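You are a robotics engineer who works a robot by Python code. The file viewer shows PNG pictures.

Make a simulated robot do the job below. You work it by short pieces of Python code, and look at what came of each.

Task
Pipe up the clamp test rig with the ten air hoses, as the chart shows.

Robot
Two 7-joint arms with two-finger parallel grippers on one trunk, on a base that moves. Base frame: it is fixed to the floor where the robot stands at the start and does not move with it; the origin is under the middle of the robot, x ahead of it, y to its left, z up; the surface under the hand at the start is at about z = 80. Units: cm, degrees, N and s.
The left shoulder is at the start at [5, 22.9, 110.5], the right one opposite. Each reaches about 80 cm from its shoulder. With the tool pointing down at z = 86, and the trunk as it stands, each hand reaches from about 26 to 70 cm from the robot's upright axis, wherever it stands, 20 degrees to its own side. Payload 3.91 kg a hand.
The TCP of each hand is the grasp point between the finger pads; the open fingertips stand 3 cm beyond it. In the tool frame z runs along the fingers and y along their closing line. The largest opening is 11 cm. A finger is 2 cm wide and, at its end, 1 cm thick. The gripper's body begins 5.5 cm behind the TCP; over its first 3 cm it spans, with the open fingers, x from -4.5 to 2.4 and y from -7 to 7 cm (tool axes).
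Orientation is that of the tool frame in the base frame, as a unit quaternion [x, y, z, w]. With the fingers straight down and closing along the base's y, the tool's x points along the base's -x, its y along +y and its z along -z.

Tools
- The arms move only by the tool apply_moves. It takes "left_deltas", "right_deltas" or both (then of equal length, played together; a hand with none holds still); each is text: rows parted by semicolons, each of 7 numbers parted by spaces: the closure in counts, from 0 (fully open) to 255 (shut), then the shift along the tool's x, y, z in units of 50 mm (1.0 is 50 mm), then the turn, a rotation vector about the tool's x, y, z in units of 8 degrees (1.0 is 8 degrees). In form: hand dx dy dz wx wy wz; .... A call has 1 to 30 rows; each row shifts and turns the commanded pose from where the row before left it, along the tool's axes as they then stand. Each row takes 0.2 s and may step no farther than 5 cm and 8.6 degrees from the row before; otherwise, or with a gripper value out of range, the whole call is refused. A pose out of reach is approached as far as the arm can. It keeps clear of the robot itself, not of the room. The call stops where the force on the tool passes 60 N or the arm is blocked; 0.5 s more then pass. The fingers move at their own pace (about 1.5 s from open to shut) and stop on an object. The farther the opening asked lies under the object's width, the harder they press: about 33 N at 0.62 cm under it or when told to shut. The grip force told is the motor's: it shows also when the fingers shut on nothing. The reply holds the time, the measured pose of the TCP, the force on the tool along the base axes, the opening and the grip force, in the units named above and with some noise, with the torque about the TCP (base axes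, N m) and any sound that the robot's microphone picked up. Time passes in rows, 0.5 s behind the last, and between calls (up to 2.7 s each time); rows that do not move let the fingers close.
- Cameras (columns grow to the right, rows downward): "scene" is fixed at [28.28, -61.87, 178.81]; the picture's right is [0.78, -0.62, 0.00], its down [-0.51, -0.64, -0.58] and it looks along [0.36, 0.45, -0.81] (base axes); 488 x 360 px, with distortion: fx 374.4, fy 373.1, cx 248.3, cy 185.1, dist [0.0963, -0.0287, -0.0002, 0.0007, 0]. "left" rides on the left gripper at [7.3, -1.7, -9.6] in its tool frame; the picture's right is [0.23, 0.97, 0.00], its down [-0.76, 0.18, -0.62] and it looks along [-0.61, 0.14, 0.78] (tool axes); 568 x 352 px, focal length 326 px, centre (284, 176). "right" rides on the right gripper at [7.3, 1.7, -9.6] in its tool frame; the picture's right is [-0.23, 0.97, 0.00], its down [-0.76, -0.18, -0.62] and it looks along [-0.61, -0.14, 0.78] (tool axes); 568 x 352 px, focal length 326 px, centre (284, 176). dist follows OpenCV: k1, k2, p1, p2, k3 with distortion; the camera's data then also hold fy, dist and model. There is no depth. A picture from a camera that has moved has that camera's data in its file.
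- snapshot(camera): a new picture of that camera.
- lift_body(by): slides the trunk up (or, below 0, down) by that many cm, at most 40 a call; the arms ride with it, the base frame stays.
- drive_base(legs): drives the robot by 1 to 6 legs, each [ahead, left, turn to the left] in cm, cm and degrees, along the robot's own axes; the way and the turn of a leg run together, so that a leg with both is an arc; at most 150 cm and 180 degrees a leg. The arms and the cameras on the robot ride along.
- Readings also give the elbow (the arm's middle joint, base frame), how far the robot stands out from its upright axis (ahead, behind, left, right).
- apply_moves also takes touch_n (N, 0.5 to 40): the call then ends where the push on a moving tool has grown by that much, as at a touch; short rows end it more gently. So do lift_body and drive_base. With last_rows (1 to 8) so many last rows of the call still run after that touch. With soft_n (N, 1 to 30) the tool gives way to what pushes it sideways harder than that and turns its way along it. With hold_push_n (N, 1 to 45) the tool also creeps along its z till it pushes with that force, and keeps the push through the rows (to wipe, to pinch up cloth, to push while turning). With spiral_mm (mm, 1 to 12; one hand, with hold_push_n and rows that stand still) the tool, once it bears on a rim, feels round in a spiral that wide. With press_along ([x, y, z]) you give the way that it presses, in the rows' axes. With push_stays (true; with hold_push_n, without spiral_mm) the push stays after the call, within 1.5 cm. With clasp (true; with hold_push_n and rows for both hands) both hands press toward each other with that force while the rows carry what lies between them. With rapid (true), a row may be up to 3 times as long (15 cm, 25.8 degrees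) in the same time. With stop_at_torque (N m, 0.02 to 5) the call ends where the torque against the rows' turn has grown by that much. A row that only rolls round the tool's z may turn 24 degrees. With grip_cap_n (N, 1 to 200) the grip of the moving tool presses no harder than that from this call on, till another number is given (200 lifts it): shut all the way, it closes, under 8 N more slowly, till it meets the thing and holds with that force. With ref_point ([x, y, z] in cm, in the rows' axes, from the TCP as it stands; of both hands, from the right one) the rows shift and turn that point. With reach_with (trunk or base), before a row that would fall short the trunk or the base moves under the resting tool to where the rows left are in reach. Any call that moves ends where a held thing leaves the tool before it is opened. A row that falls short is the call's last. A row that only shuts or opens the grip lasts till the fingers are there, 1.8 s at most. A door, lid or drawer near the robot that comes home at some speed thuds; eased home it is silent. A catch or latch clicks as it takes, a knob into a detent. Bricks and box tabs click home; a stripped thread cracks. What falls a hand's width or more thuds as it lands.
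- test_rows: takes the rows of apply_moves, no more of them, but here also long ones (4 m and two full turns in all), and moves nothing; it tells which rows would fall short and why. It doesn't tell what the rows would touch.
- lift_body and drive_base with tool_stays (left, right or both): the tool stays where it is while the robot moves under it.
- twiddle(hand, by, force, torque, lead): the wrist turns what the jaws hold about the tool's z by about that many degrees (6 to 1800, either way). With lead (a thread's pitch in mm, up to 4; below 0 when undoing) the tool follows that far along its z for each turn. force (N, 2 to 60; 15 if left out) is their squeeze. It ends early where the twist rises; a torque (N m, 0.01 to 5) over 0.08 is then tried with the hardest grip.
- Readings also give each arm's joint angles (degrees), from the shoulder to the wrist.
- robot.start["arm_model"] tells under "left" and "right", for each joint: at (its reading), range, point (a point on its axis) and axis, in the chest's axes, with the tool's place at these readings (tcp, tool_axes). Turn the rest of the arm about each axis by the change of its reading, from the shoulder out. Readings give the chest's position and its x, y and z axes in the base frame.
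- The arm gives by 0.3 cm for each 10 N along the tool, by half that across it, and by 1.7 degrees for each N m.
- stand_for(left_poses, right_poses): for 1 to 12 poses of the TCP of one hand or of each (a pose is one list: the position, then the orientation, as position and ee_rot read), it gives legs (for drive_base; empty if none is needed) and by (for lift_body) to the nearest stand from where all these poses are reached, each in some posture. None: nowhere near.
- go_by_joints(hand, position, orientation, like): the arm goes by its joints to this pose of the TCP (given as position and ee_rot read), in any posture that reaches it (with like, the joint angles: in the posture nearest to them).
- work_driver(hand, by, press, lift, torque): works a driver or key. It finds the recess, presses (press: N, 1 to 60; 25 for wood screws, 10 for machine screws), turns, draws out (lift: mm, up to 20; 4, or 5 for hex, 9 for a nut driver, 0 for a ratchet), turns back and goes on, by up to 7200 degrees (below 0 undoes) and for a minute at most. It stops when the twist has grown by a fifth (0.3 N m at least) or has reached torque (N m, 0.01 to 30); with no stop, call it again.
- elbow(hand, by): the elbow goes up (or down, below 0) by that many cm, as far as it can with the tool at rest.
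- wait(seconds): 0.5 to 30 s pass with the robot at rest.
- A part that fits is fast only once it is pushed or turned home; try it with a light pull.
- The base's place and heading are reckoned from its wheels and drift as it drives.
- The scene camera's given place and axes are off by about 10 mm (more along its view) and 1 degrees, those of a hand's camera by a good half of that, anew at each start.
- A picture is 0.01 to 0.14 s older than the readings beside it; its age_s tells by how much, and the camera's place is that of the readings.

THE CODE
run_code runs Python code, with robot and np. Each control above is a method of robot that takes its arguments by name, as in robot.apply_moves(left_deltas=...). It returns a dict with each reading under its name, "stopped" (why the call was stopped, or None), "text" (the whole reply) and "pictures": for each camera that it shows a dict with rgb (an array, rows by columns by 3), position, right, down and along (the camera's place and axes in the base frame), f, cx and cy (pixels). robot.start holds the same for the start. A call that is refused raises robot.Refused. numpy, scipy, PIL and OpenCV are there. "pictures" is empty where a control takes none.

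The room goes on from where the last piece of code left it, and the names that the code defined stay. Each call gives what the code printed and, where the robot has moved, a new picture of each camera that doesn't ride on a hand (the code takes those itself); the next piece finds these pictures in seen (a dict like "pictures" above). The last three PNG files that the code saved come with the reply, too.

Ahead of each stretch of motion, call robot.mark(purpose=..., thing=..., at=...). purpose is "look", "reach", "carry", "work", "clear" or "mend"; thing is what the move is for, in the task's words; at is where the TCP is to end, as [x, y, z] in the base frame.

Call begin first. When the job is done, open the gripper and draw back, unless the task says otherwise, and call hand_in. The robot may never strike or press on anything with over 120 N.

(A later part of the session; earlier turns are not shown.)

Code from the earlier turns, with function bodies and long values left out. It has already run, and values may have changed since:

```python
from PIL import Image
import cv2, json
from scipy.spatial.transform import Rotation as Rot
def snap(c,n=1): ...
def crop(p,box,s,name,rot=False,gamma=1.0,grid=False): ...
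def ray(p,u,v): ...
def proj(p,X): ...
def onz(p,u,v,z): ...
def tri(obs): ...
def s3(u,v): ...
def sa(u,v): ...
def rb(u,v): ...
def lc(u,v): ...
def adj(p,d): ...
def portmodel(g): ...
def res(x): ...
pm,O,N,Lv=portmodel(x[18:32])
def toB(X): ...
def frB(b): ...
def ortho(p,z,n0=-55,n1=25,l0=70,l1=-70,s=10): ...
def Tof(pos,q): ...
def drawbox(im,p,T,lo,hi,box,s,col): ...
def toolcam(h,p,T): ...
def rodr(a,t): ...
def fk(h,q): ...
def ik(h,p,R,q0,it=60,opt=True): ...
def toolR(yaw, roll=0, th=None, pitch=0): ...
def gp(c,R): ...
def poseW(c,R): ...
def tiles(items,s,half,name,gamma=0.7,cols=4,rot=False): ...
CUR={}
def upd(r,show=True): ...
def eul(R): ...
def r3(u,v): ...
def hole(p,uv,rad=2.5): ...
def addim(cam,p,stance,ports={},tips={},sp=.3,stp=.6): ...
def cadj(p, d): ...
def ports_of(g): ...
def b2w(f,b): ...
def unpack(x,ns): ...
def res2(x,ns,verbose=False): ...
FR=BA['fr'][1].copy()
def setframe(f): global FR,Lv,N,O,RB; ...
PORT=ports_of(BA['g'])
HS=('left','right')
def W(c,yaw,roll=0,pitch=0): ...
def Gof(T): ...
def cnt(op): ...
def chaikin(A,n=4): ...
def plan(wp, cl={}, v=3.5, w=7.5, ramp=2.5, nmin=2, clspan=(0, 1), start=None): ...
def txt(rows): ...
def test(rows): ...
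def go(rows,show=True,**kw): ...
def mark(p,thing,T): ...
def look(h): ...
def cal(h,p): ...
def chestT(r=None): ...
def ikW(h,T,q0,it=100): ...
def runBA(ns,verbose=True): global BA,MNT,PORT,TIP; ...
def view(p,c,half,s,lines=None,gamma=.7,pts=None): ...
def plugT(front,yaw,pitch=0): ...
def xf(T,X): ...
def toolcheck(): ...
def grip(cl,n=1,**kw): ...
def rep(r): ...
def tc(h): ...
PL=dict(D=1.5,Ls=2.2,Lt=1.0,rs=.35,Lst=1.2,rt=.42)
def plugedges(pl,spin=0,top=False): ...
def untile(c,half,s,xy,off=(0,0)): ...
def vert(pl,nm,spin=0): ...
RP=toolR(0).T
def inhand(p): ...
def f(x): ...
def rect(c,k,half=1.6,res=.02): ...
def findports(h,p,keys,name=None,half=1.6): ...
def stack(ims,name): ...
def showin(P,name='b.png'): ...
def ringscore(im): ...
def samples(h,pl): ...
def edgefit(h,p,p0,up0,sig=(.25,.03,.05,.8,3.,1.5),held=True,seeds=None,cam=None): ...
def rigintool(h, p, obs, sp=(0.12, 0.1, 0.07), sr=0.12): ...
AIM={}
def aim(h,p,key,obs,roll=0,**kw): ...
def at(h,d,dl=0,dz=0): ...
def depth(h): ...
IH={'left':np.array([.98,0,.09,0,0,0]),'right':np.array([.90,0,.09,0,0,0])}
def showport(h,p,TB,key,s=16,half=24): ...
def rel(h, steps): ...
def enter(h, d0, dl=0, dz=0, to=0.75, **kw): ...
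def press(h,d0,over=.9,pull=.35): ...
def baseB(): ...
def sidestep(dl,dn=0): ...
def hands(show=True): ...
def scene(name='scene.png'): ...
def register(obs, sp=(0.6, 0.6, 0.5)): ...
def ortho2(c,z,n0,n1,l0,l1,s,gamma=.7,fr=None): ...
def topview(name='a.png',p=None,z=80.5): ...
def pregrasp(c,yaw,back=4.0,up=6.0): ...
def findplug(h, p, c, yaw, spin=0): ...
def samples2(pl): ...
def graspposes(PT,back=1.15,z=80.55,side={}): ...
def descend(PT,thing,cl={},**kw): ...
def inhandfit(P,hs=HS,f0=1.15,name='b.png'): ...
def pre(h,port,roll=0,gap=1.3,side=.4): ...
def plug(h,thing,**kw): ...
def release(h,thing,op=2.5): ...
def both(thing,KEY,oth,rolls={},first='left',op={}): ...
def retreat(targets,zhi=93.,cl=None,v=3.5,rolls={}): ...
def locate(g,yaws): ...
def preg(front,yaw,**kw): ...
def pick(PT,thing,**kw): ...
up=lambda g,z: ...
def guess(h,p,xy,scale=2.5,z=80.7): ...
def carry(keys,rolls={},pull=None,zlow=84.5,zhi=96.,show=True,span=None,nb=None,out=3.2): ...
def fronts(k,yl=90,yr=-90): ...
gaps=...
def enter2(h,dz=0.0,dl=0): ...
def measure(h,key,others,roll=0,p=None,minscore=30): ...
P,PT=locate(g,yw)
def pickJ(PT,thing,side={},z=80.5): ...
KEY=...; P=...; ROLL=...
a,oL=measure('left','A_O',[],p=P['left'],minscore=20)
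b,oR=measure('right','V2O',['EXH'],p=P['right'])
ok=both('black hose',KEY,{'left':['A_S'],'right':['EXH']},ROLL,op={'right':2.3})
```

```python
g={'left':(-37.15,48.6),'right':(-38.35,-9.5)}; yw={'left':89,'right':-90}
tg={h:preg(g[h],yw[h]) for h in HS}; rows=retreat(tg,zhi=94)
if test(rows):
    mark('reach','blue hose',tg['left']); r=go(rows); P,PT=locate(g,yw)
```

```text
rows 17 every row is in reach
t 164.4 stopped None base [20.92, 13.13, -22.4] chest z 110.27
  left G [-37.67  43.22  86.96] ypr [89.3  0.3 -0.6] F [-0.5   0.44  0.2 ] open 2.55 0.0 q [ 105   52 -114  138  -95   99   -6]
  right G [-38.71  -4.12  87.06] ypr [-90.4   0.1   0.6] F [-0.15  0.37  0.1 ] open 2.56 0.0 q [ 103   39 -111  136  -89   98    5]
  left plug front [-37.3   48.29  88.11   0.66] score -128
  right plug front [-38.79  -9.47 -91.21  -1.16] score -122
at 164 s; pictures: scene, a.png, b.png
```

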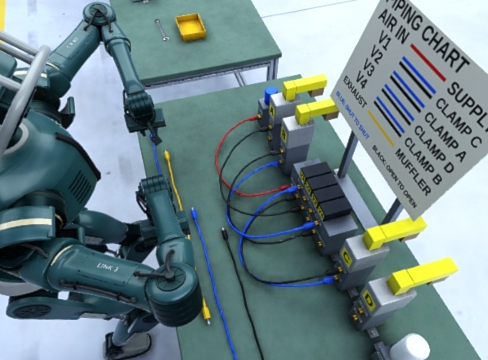

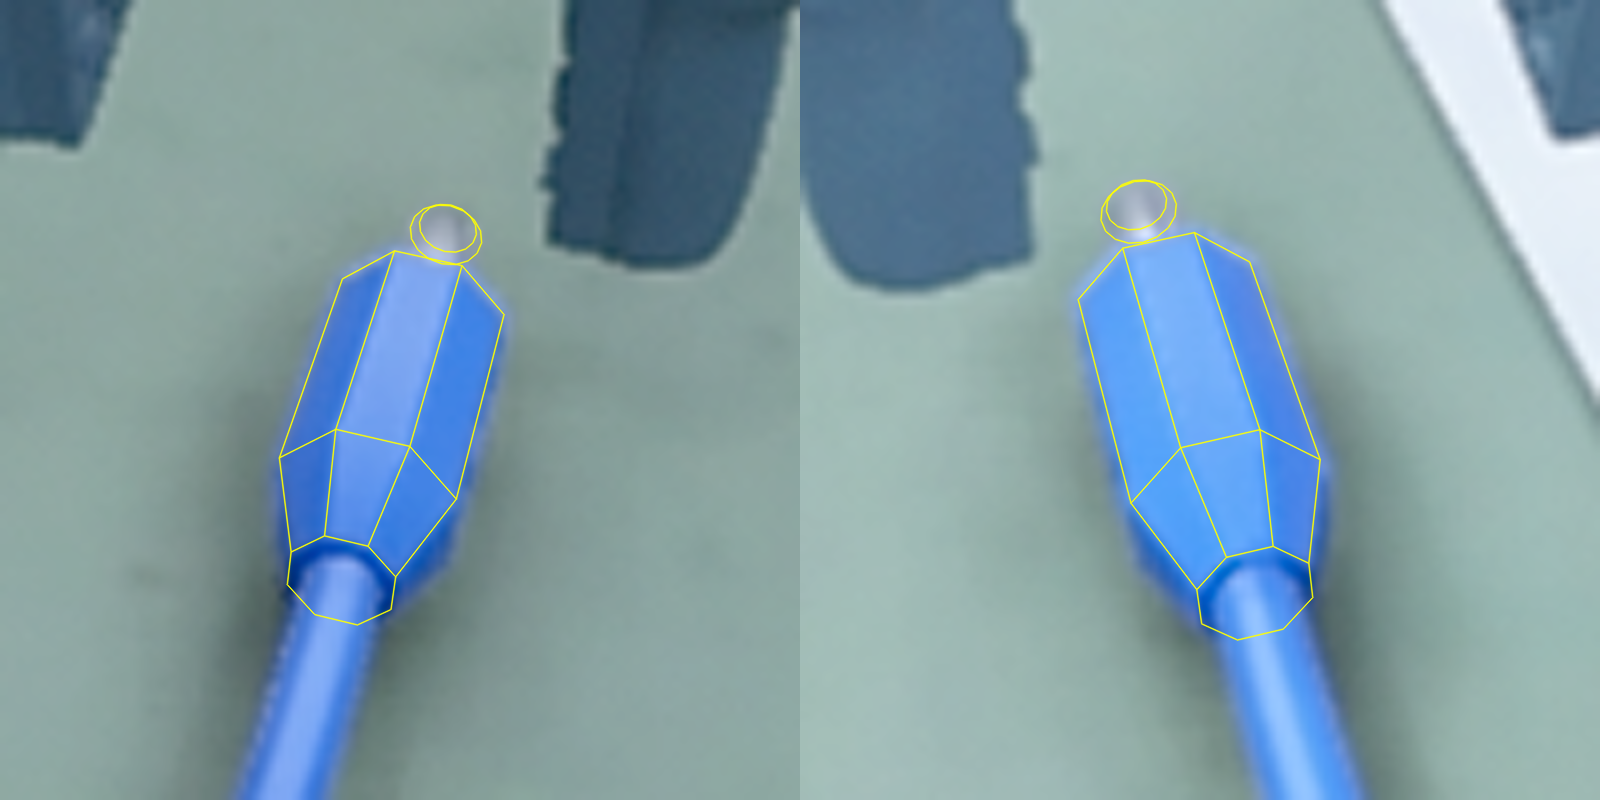

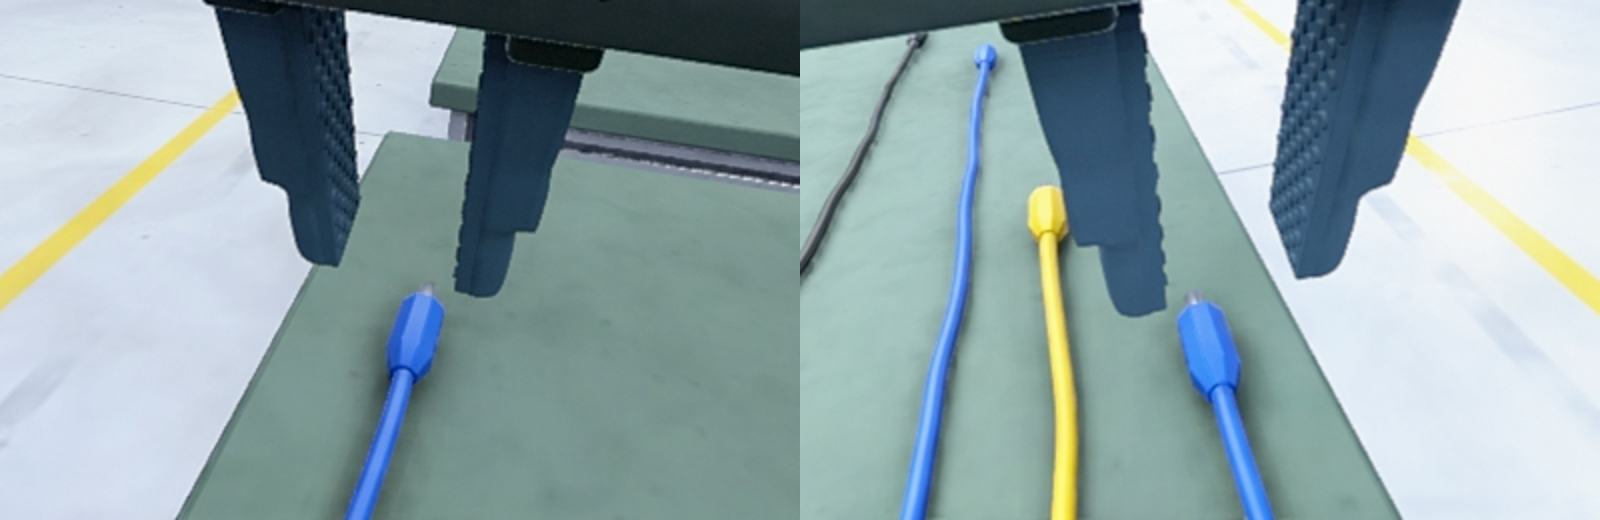

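```python
def pre(h,port,roll=0,gap=1.3,side=.4):
    sg=1 if h=='left' else -1; R=toolR(0,roll)
    if h=='left': side=.5
    c=PORT[port]+[-(IH[h][0]+PL['Lst']+gap),0,.12]-sg*side*R[:,1]-IH[h][2]*(R@RP[:,2])
    return W(c,0,roll)
if pickJ(PT,'blue hose'):
    KEY={'left':'A_S','right':'V2S'}; ROLL={'left':38}
    rows,T1=carry(KEY,ROLL,show=False)
    if test(rows):
        mark('carry','blue hose',T1['left']); r=go(rows); P=hands()
```

```text
rows 7 every row is in reach
t 166.1 stopped None base [20.92, 13.13, -22.4] chest z 110.59
  left G [-37.39  47.19  80.57] ypr [88.1  0.2 -0.2] F [0.91 0.15 1.1 ] open 2.56 0.0 q [  97   58 -122  135 -112   93  -12]
  right G [-38.73  -8.46  80.63] ypr [-91.4   0.2   0.2] F [-0.68 -1.79  2.6 ] open 2.56 0.0 q [  95   46 -120  135 -106   94    2]
t 166.9 stopped None base [20.92, 13.13, -22.4] chest z 110.59
  left G [-37.37  47.17  80.57] ypr [88.   0.2  0. ] F [ 1.24 -0.14  3.5 ] open 1.36 32.9 q [  97   58 -122  135 -112   93  -12]
  right G [-38.78  -8.43  80.63] ypr [-91.2  -0.1  -0. ] F [-2.32  0.14  4.  ] open 1.36 32.6 q [  95   47 -120  136 -106   93    2]
  left in hand [ 1.22  0.01  0.07  0.43 -0.58 -1.66] -149
  right in hand [ 1.07 -0.    0.08 -0.19  0.08  0.22] -108
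rows 20 every row is in reach
t 171.4 stopped None base [20.92, 13.14, -22.4] chest z 110.61
  left G [-3.83 30.81 84.71] ypr [ 0.1 -0.3 37.8] F [ 0.34 -0.3  -1.  ] open 1.36 32.6 q [  81   40  -94   74  -73   38 -148]
  right G [-3.86  2.88 89.  ] ypr [-0.1 -0.2 -0.1] F [-0.5  -0.09 -0.3 ] open 1.36 33.1 q [  96   26 -104   75 -101   66 -126]
at 171 s; pictures: scene, b.png, left.png, right.png
```

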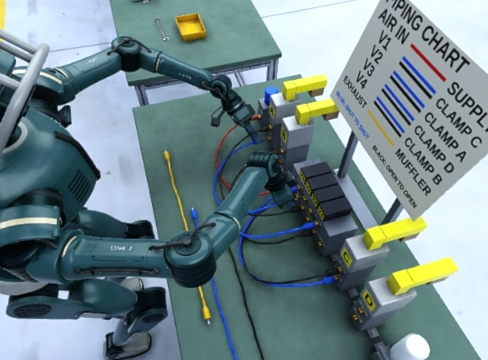

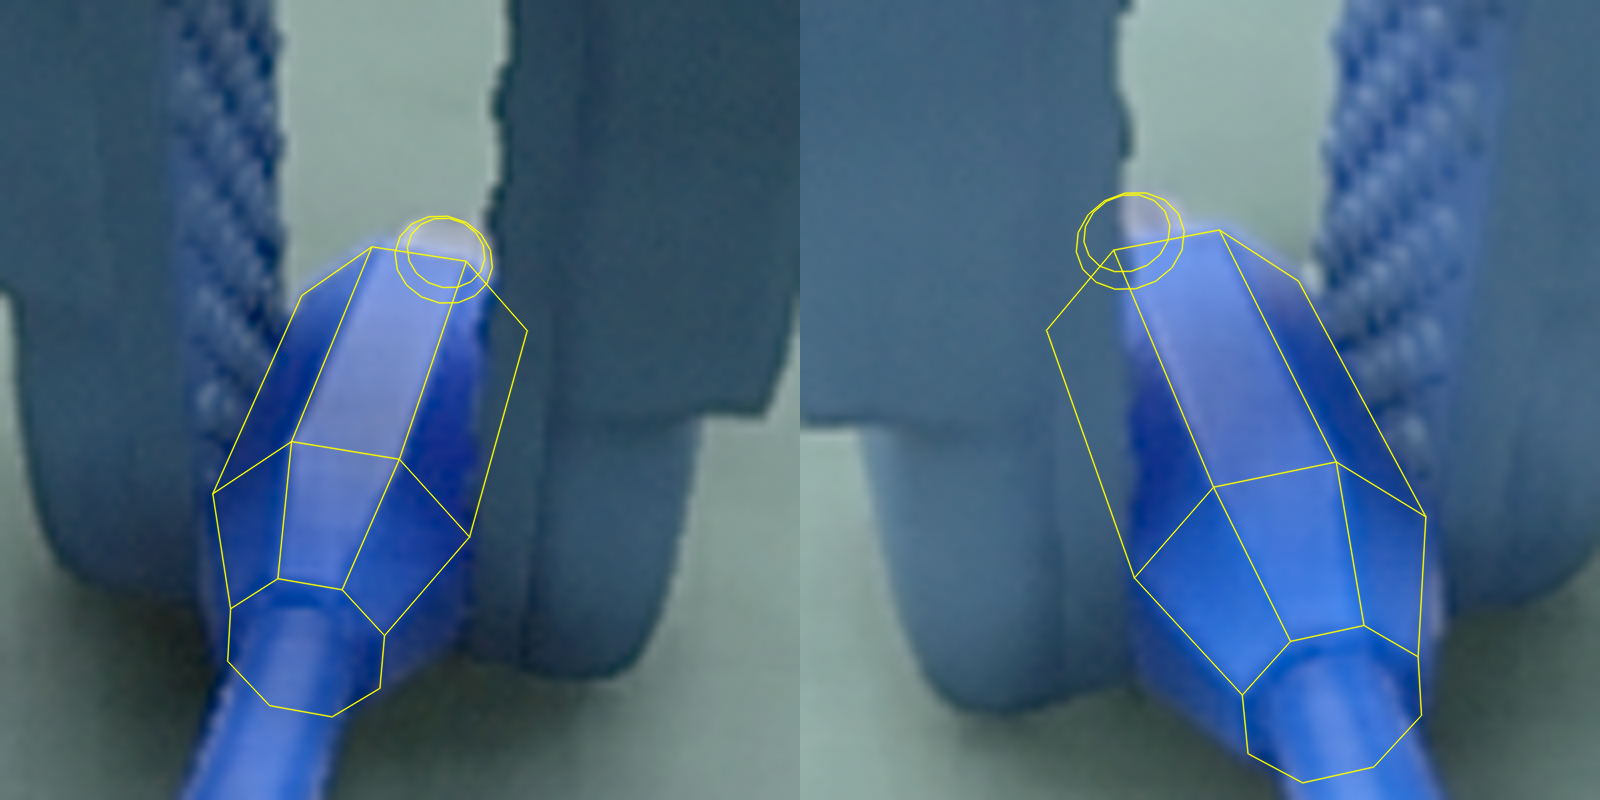

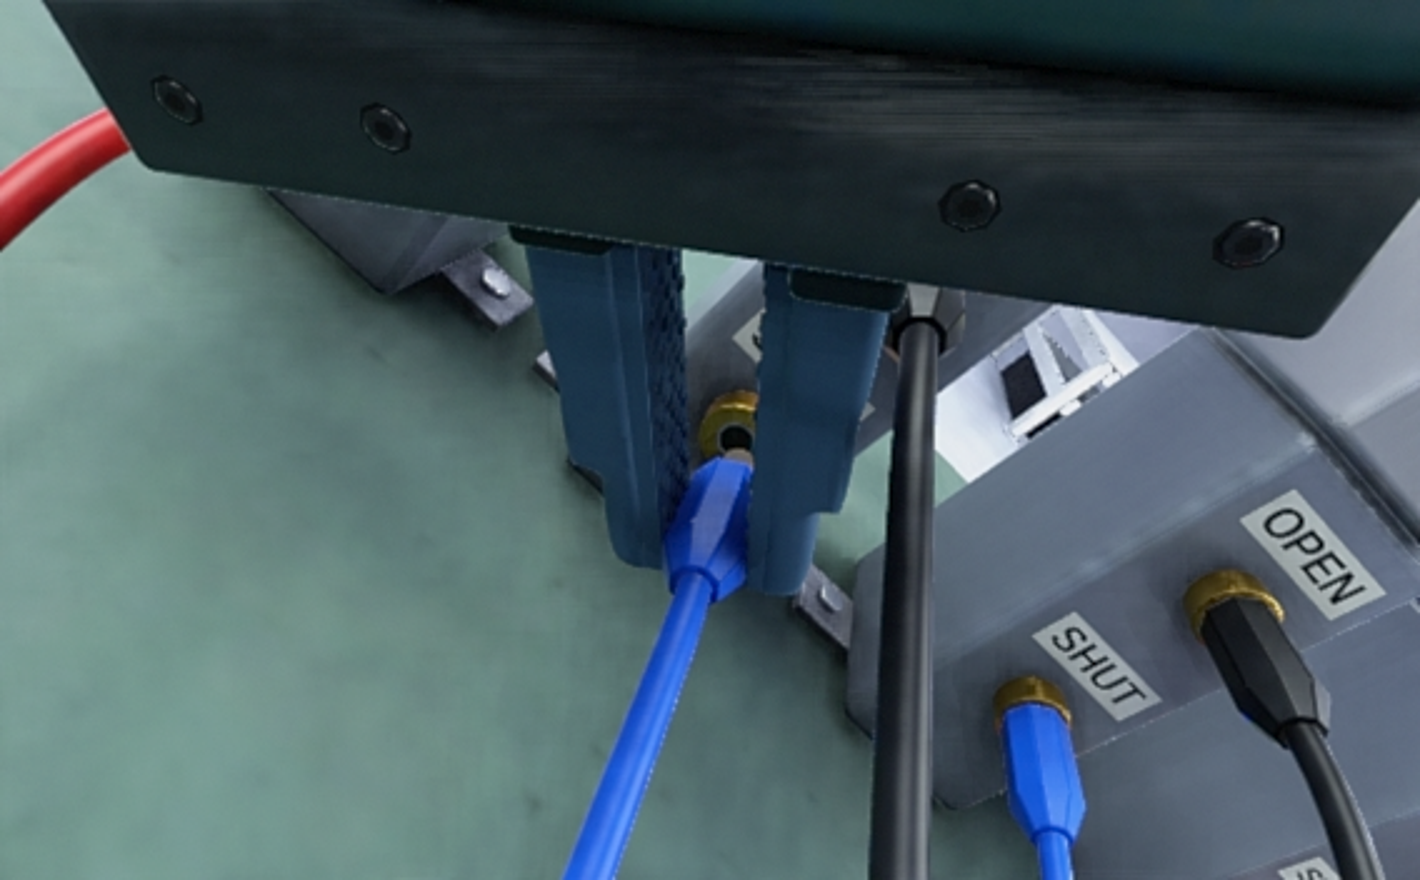

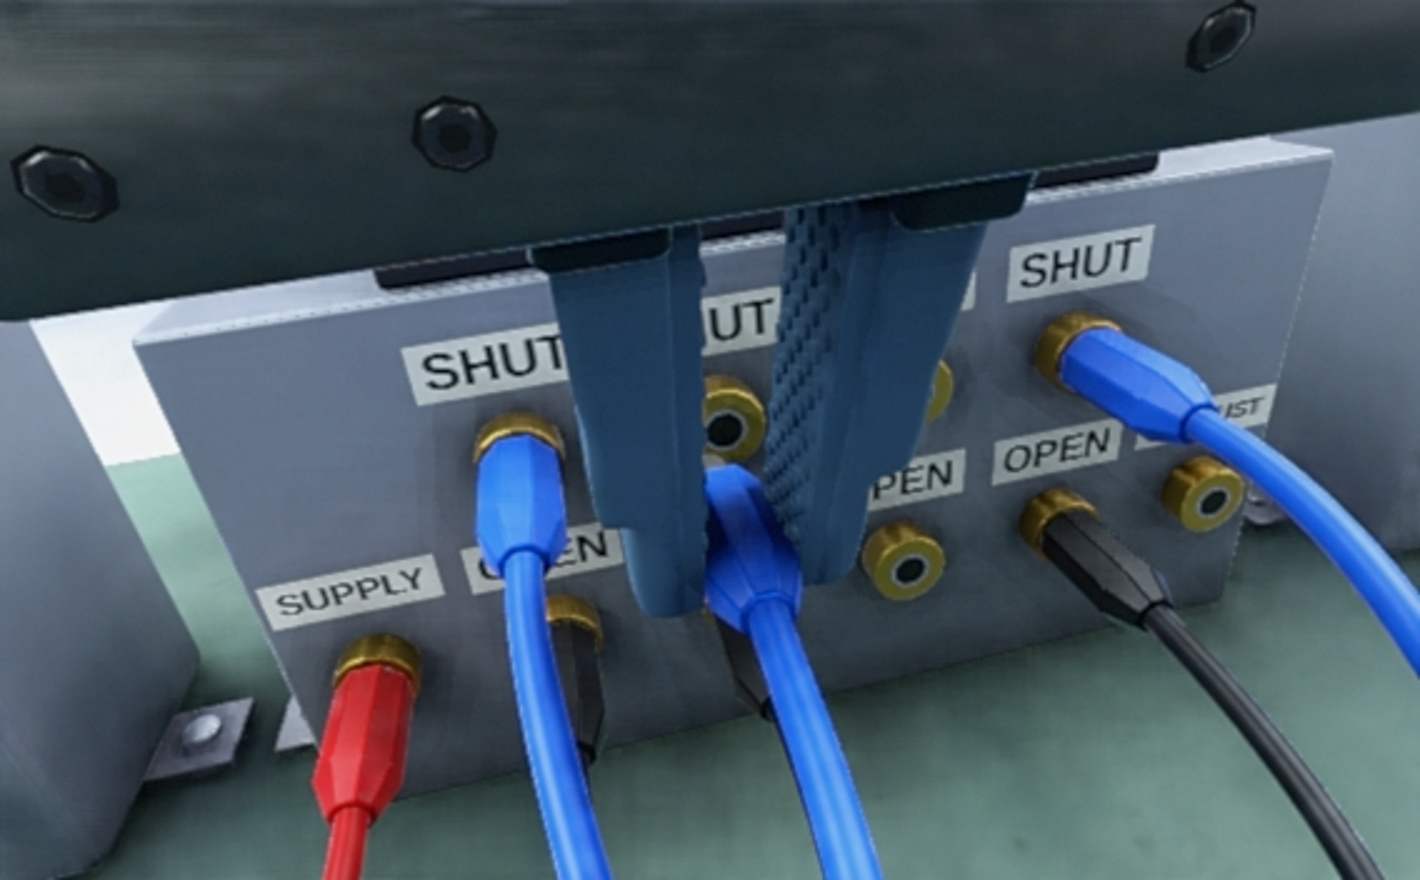

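```python
p=look('left'); 
o,im=findports('left',p,['A_S','A_O']); print(o)
c=cal('left',p); print({k:ringscore(rect(c,k))[30:-30,30:-30].max() for k in o})
Image.fromarray(im).save('a.png'); Image.fromarray(p['rgb']).save('b.png')
Image.fromarray(showport('left',p,np.linalg.inv(CUR['left']),'A_S',10,30)).save('c.png')
```

```text
  left A_S offset l,z [-0.58 -0.84] score 37
  left A_O offset l,z [-0.08 -0.52] score 20
{'A_S': array([278.4 , 160.78]), 'A_O': array([209.68, 230.85])}
{'A_S': np.float32(37.466423), 'A_O': np.float32(19.918667)}
at 171 s; pictures: a.png, b.png, c.png
```

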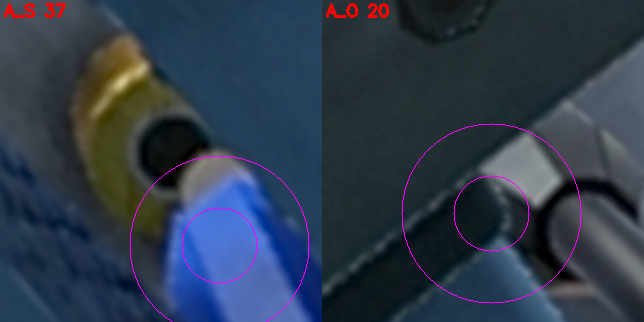

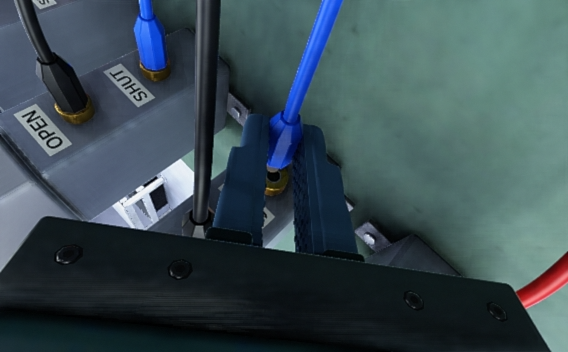

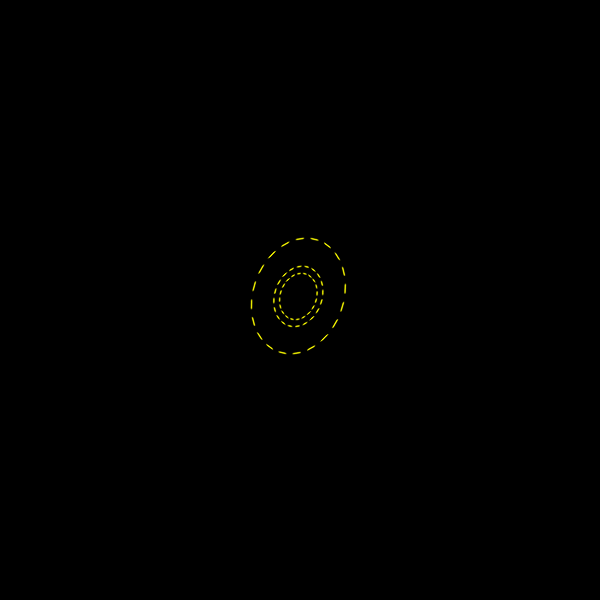

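```python
c=cal('left',p); im=rect(c,'A_S',1.6)
g=cv2.GaussianBlur(im.astype(np.float32).mean(2),(0,0),1)
from scipy.ndimage import map_coordinates
best=[]
th=np.radians(np.arange(100,300,6))  # visible arc (left/top side)
for cx in np.arange(78,98,.5):
  for cy in np.arange(66,88,.5):
    a=map_coordinates(g,[cy+ (.43/.02)*np.sin(th),cx+(.43/.02)*np.cos(th)],order=1); b=map_coordinates(g,[cy+(.29/.02)*np.sin(th),cx+(.29/.02)*np.cos(th)],order=1)
    best.append(((a-b).mean(),cx,cy))
best.sort(reverse=True); print(best[:5])
s,cx,cy=best[0]
v=cv2.resize((255*(im/255.)**.6).astype(np.uint8),None,fx=5,fy=5,interpolation=cv2.INTER_CUBIC)
for rr in (.36,.47,.9): cv2.circle(v,(int(cx*5+2),int(cy*5+2)),int(rr/.02*5),(255,0,255),1)
Image.fromarray(v).save('a.png'); print(1.6-cx*.02,1.6-cy*.02)
```

```text
[(np.float32(42.23271), np.float64(86.5), np.float64(75.5)), (np.float32(42.124542), np.float64(86.5), np.float64(76.0)), (np.float32(42.055103), np.float64(87.0), np.float64(75.5)), (np.float32(42.035484), np.float64(87.0), np.float64(76.0)), (np.float32(41.73236), np.float64(86.0), np.float64(75.5))]
-0.1299999999999999 0.09000000000000008
at 171 s; pictures: a.png
```

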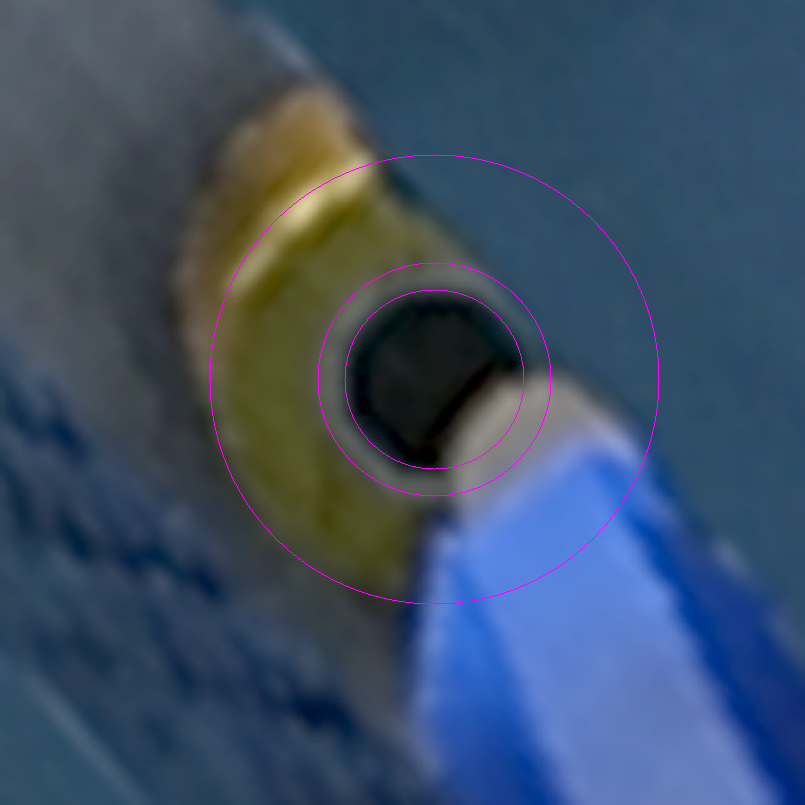

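```python
oL={'A_S':proj(c,b2w(FR,PORT['A_S']+np.array([0,-.132,.087])))}
aim('left',p,'A_S',oL,38,sp=(.1,.15,.07),sr=.2)
ovL=showport('left',p,np.linalg.inv(CUR['left'])@AIM['left']['TW'],'A_S',12,22)
imR,oR=measure('right','V2S',['V3O','EXH','V3S'])
Image.fromarray(ovL).save('a.png'); Image.fromarray(imR).save('b.png')
```

```text
left fit [-0.02  0.12 -0.04  0.02  0.12  0.  ] res px [ 0.1 -0. ]
  left A_S tip from port (n,l,z) [-1.15 -0.14  0.26] axis [ 1.    0.   -0.02]
  right V2S offset l,z [-0.08 -0.08] score 63
  right V3O offset l,z [-0.04 -0.04] score 78
  right EXH offset l,z [ 0.02 -0.04] score 74
  right V3S offset l,z [-0.06 -0.06] score 14
  right fit [-0.07  0.12  0.08 -0.09 -0.11  0.01] res px [ 0.2  0.2 -0.1 -0.1 -0.1 -0. ]
  right V2S tip from port (n,l,z) [-1.31  0.71 -0.05] axis [ 1.   -0.01 -0.  ]
at 171 s; pictures: a.png, b.png
```

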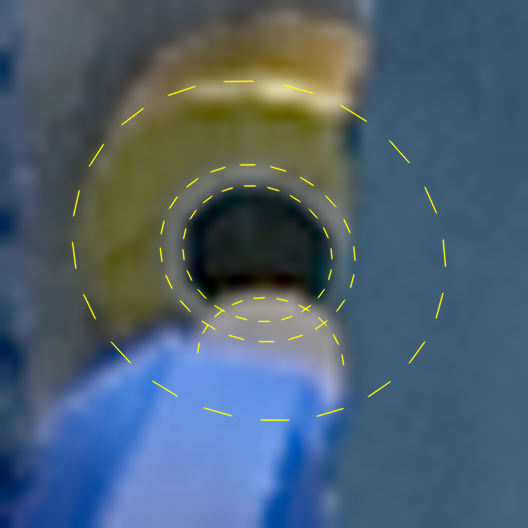

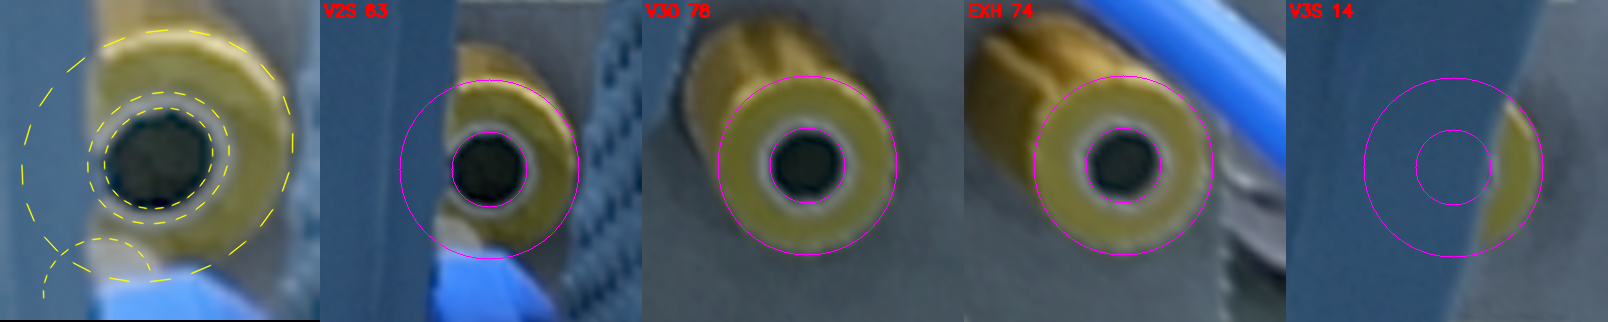

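```python
ok=plug('left','blue hose')
if ok: release('left','blue hose',1.95)
else: showin({'left':look('left')})
```

```text
t 173.2 stopped None base [20.92, 13.14, -22.4] chest z 110.61
  left G [-2.04 30.89 84.28] ypr [ 0.  -0.1 38.4] F [-3.67  1.86  1.4 ] open 1.36 32.8 q [  79   37  -92   68  -70   40 -153]
  right G [-3.88  2.86 89.06] ypr [-0.2 -0.1 -0.1] F [ 0.   0.  -1.2] open 1.36 33.5 q [  96   26 -104   75 -101   66 -126]
  depth [ 0.65 -0.07 -0.17]
t 175.5 stopped None base [20.94, 13.13, -22.4] chest z 110.65
  left G [-1.5  31.03 84.37] ypr [ 0.5  0.4 38.5] F [ 8.23  0.2  -0.8 ] open 1.36 33.3 q [  79   37  -91   67  -70   40 -154]
  right G [-3.8   2.75 89.  ] ypr [-0.2 -0.3 -0.1] F [-0.6   0.41  0.2 ] open 1.36 32.9 q [  96   26 -104   75 -101   66 -126]
   ['heard: snap']
  depth [ 1.18  0.09 -0.06] latched True
at 177 s; pictures: scene
```

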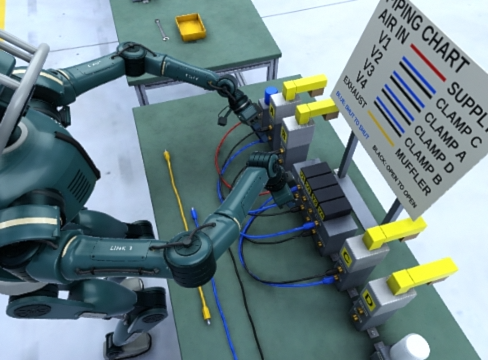

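```python
imR,oR=measure('right','V2S',['V3O','EXH'])
Image.fromarray(imR).save('a.png')
if 'V2S' in oR:
    ok=plug('right','blue hose')
    if ok: release('right','blue hose',2.3)
    else: showin({'right':look('right')})
P=hands(False); Image.fromarray(np.hstack([P[h]['rgb'] for h in HS])).save('b.png')
```

```text
right V2S offset l,z [ 0.02 -0.06] score 62
  right V3O offset l,z [ 0.04 -0.04] score 80
  right EXH offset l,z [ 0.08 -0.02] score 79
  right fit [-0.04  0.01  0.06 -0.07 -0.09  0.05] res px [ 0.1  0.1 -0.1  0.  -0.1 -0.1]
  right V2S tip from port (n,l,z) [-1.27  0.64 -0.07] axis [ 1.   -0.01 -0.  ]
t 178.9 stopped None base [20.92, 13.14, -22.4] chest z 110.56
  left G [-1.53 31.01 84.42] ypr [ 0.5  0.4 38.5] F [-0.24  0.33  0.3 ] open 1.96 0.0 q [  79   36  -91   67  -70   40 -154]
  right G [-1.93  2.1  89.01] ypr [ 0.3 -0.1  0.1] F [-5.08 -1.3   0.3 ] open 1.36 33.2 q [  95   24 -103   69  -99   65 -132]
  depth [ 0.52 -0.    0.02]
t 181.2 stopped None base [20.94, 13.13, -22.4] chest z 110.55
  left G [-1.38 30.98 84.41] ypr [ 0.5  0.4 38.5] F [-0.35  0.07 -0.2 ] open 1.96 0.0 q [  79   36  -91   67  -70   40 -154]
  right G [-1.35  2.15 89.12] ypr [ 0.3  0.7 -0. ] F [7.83 0.36 0.2 ] open 1.36 32.6 q [  95   24 -103   68 -100   64 -132]
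   ['heard: snap']
  depth [1.1  0.05 0.17] latched True
at 182 s; pictures: scene, a.png, b.png
```

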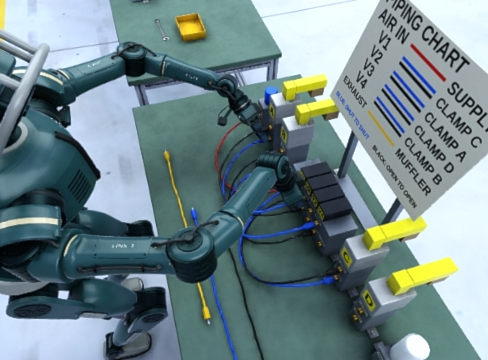

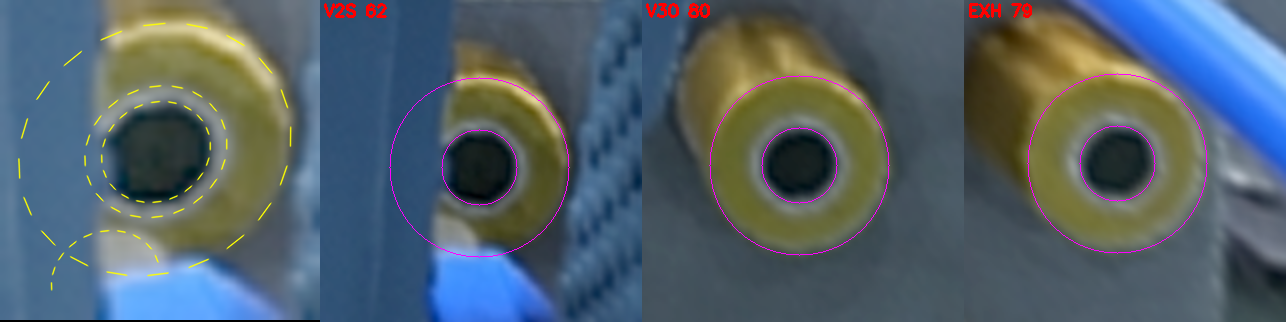

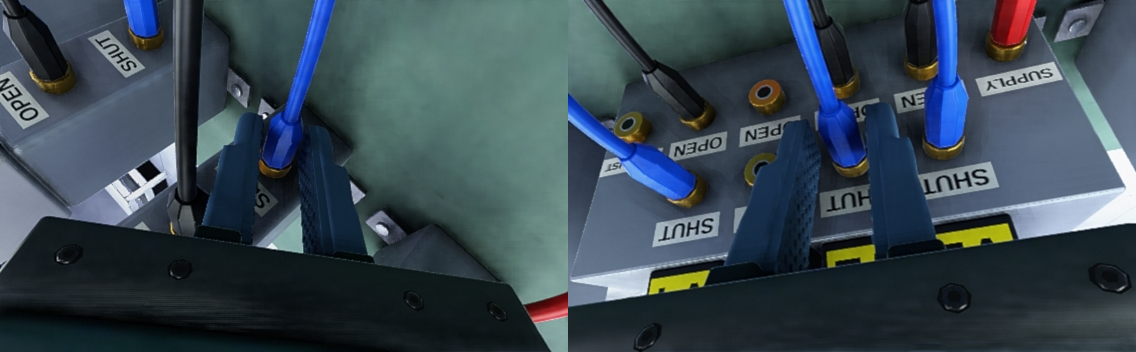

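```python
topview('a.png')
s=scene(); Image.fromarray(s['rgb']).resize((1464,1080),Image.BICUBIC).save('b.png'); print(baseB())
```

```text
[-67.58  16.97  -0.38]
at 182 s; pictures: a.png, scene.png, b.png
```

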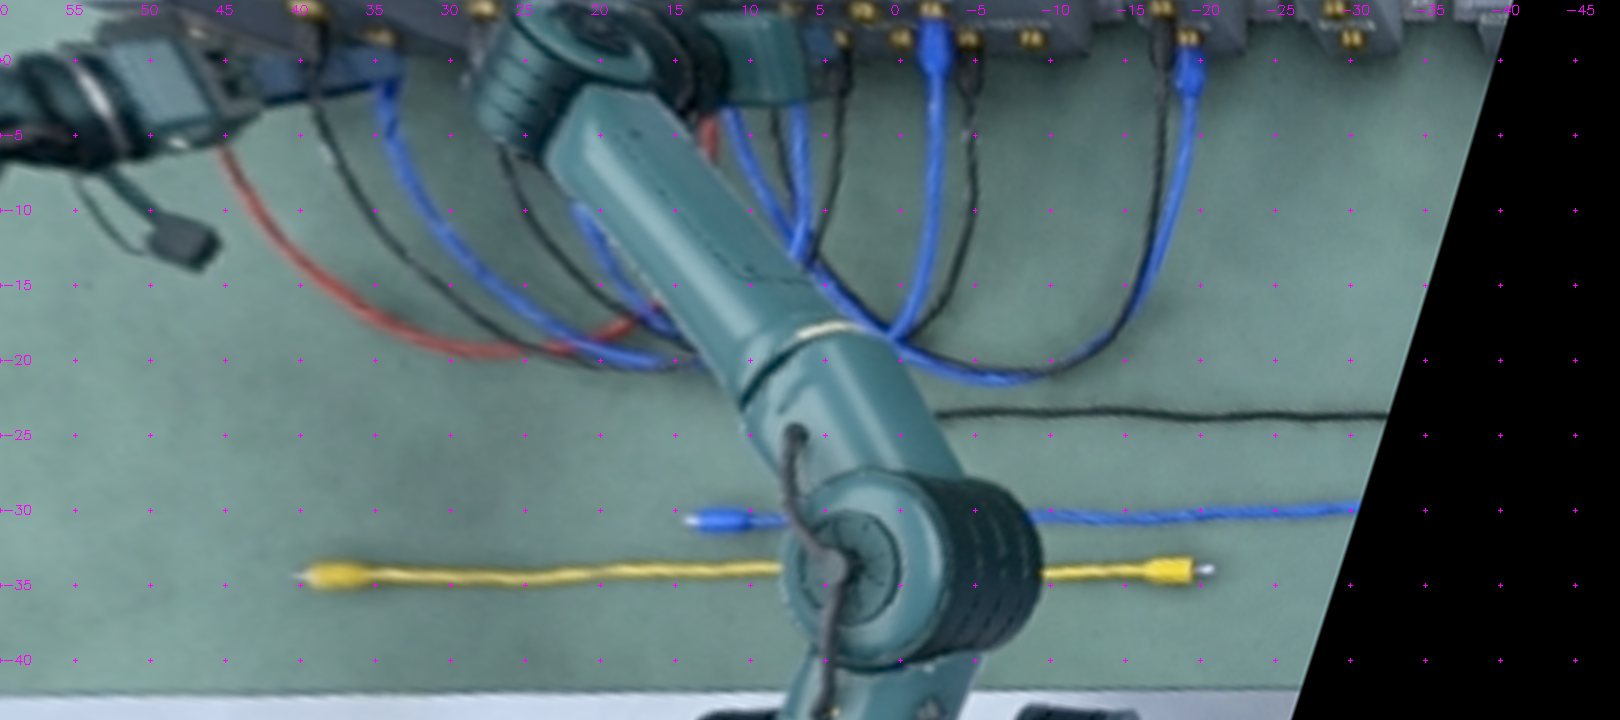

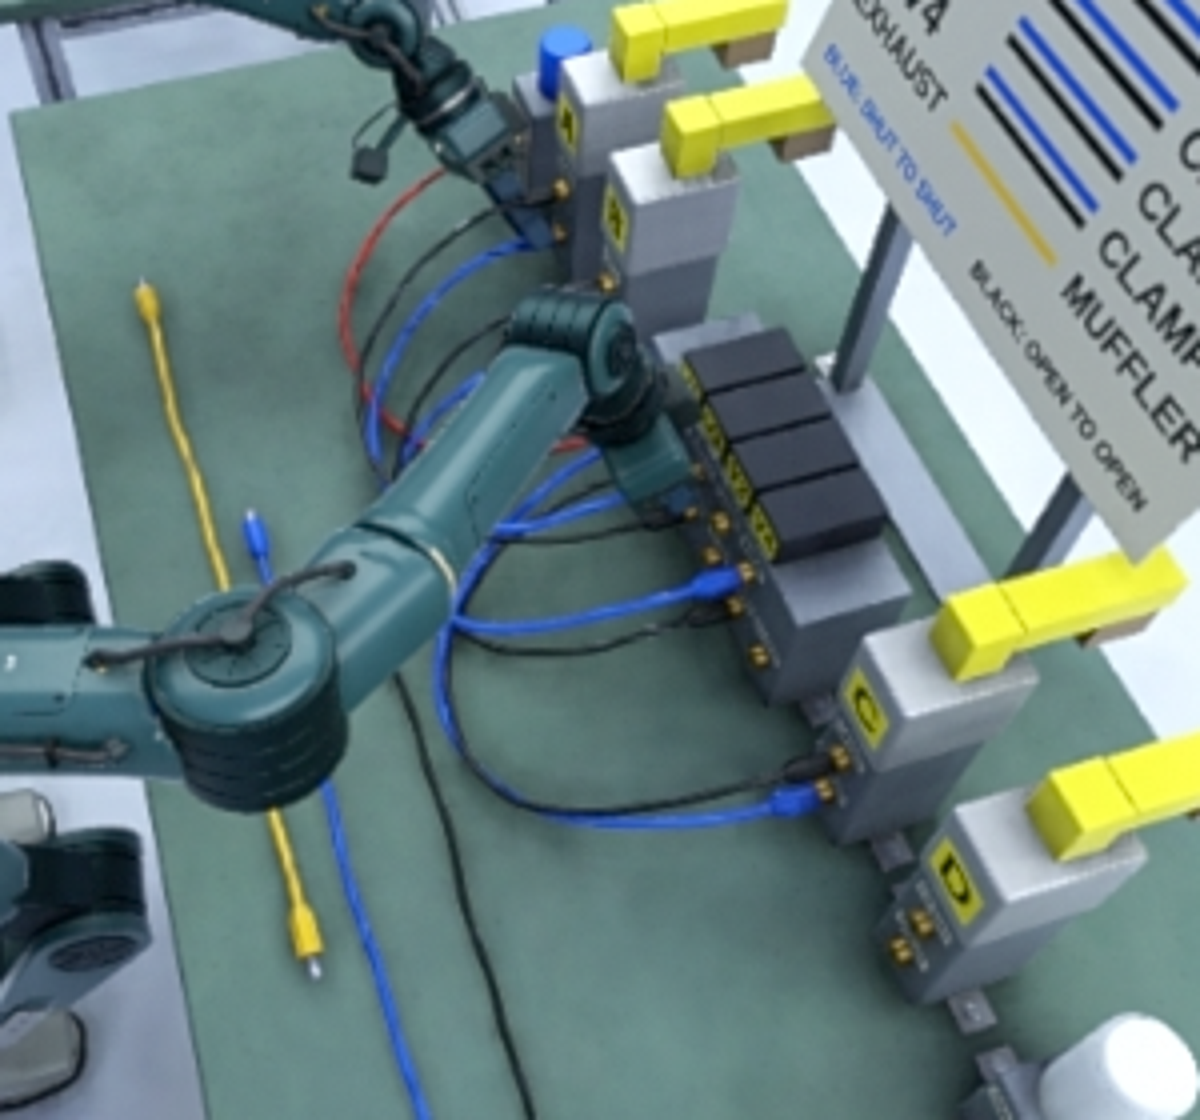

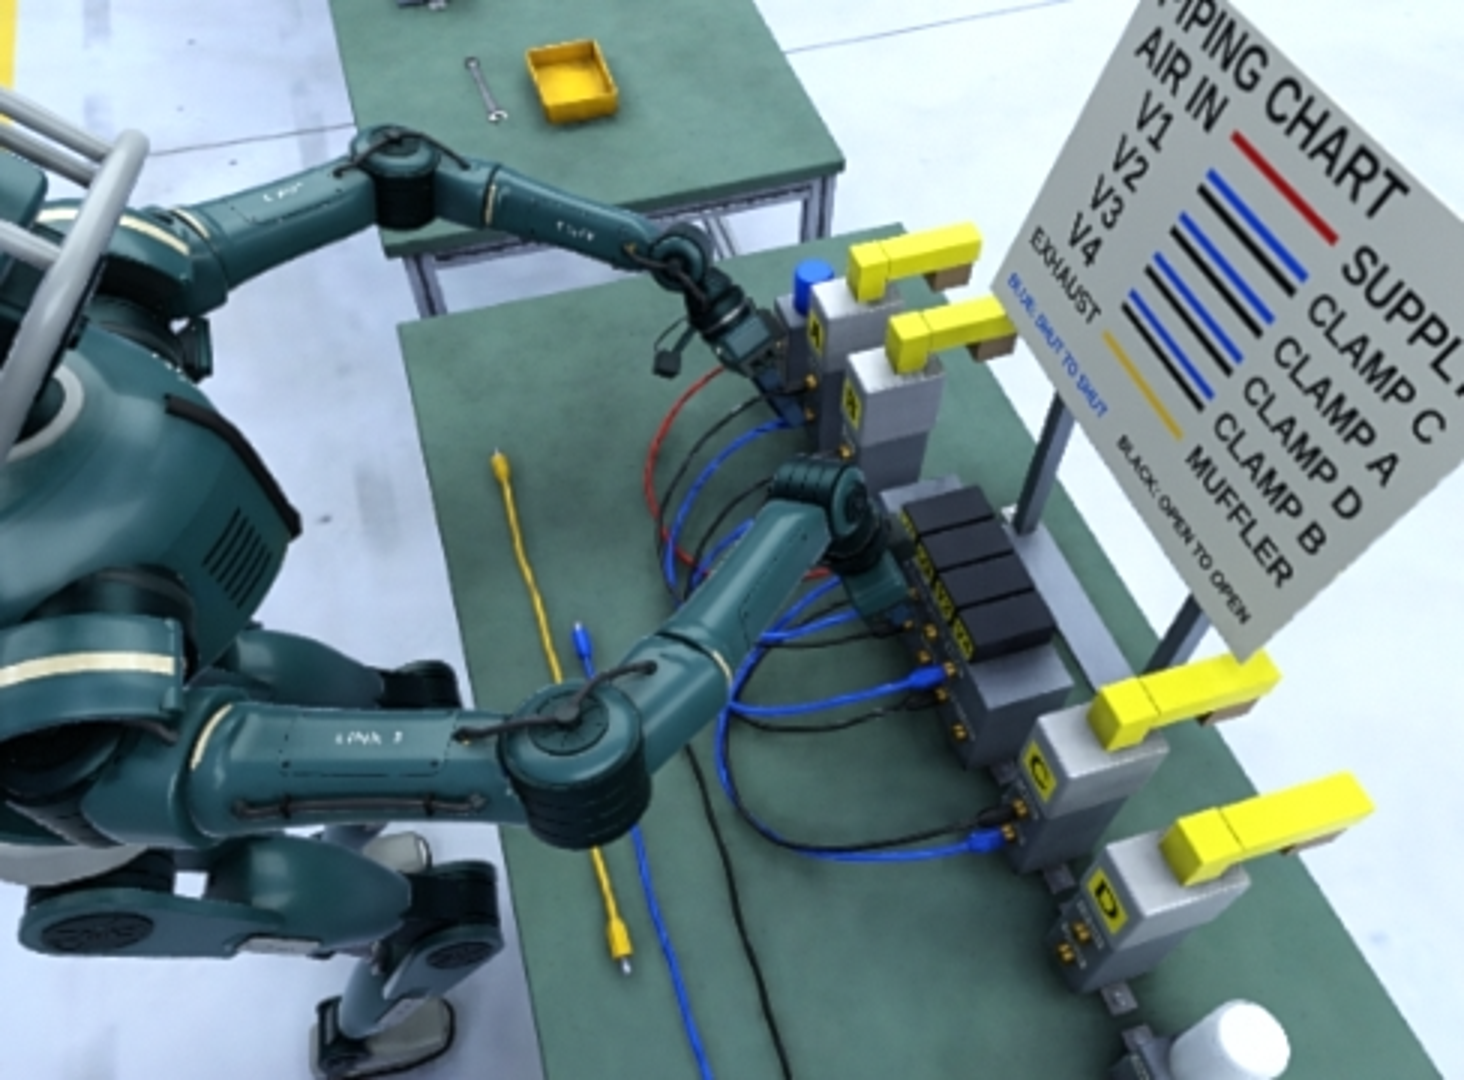

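```python
g,yw=fronts('yel'); print(g,yw)
tg={h:preg(g[h],yw[h]) for h in HS}; rows=retreat(tg)
def path(rows,step=2):
    T={h:CUR[h].copy() for h in rows}; n=len(next(iter(rows.values())))
    for j in range(n):
        s=''
        for h in rows:
            r=rows[h][j]; D=np.eye(4); D[:3,3]=np.array(r[1:4])*5; D[:3,:3]=Rot.from_rotvec(np.radians(np.array(r[4:7])*8)).as_matrix(); T[h]=T[h]@D
            s+=' %s %s %s %d'%(h[0],Gof(T[h]).round(1),eul(T[h][:3,:3])[[0,2]].round(),r[0])
        if j%step==0 or j==n-1: print(j,s)
path(rows); test(rows)
```

```text
{'left': (np.float64(-33.94790804616588), np.float64(38.61260259867304)), 'right': (np.float64(-33.77249211843683), np.float64(-19.611194637376187))} {'left': 90, 'right': -90}
0  l [-1.6 31.4 84.8] [ 0. 38.] 210 r [-1.7  2.  89.7] [ 0. -0.] 202
2  l [-4.8 33.5 88.5] [ 4. 35.] 210 r [-4.9  1.4 93.4] [-4. -0.] 202
4  l [-10.6  33.6  91.5] [15. 27.] 210 r [-10.6  -0.7  94.5] [-15.  -0.] 202
6  l [-15.7  33.6  92.4] [28. 20.] 207 r [-15.7  -3.3  94.5] [-28.  -0.] 201
8  l [-20.3  33.6  92.3] [42. 15.] 204 r [-20.2  -6.   94.3] [-42.  -0.] 199
10  l [-24.6  33.5  91.8] [56. 10.] 201 r [-24.5  -8.7  93.7] [-56.  -0.] 198
12  l [-28.8  33.5  90.8] [70.  5.] 198 r [-28.7 -11.4  92.5] [-70.  -0.] 197
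14  l [-32.6  33.4  88.2] [84.  1.] 195 r [-32.4 -13.6  88.8] [-84.  -0.] 195
16  l [-33.9  33.4  86.6] [90. -0.] 195 r [-33.8 -14.4  86.6] [-90.  -0.] 195
rows 17 every row is in reach
at 182 s; pictures: scene
```

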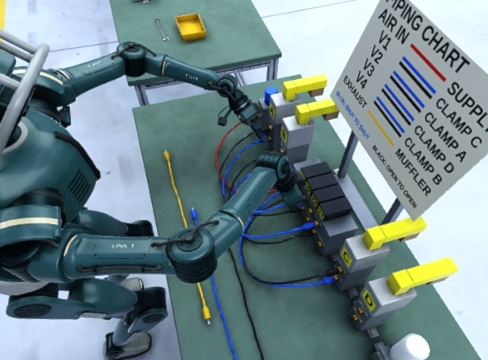

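```python
mark('reach','yellow hose',tg['left']); r=go(rows)
P,PT=locate(g,yw); gaps(P,PT)
```

```text
t 186.2 stopped None base [20.92, 13.13, -22.4] chest z 110.72
  left G [-34.38  33.4   86.78] ypr [89.5 -0.1 -0.4] F [-0.02  0.32 -0.4 ] open 2.59 0.0 q [ 100   30 -109  124  -89   98    2]
  right G [-34.06 -14.37  86.76] ypr [-90.3   0.    0.3] F [ 0.21 -0.24 -0.1 ] open 2.56 0.1 q [ 102   60 -113  131 -101  100  -20]
  left plug front [-34.08  38.39  89.98   1.38] score -145
  right plug front [-33.93 -19.55 -89.82  -1.18] score -143
at 186 s; pictures: scene, a.png, b.png, c.png
```

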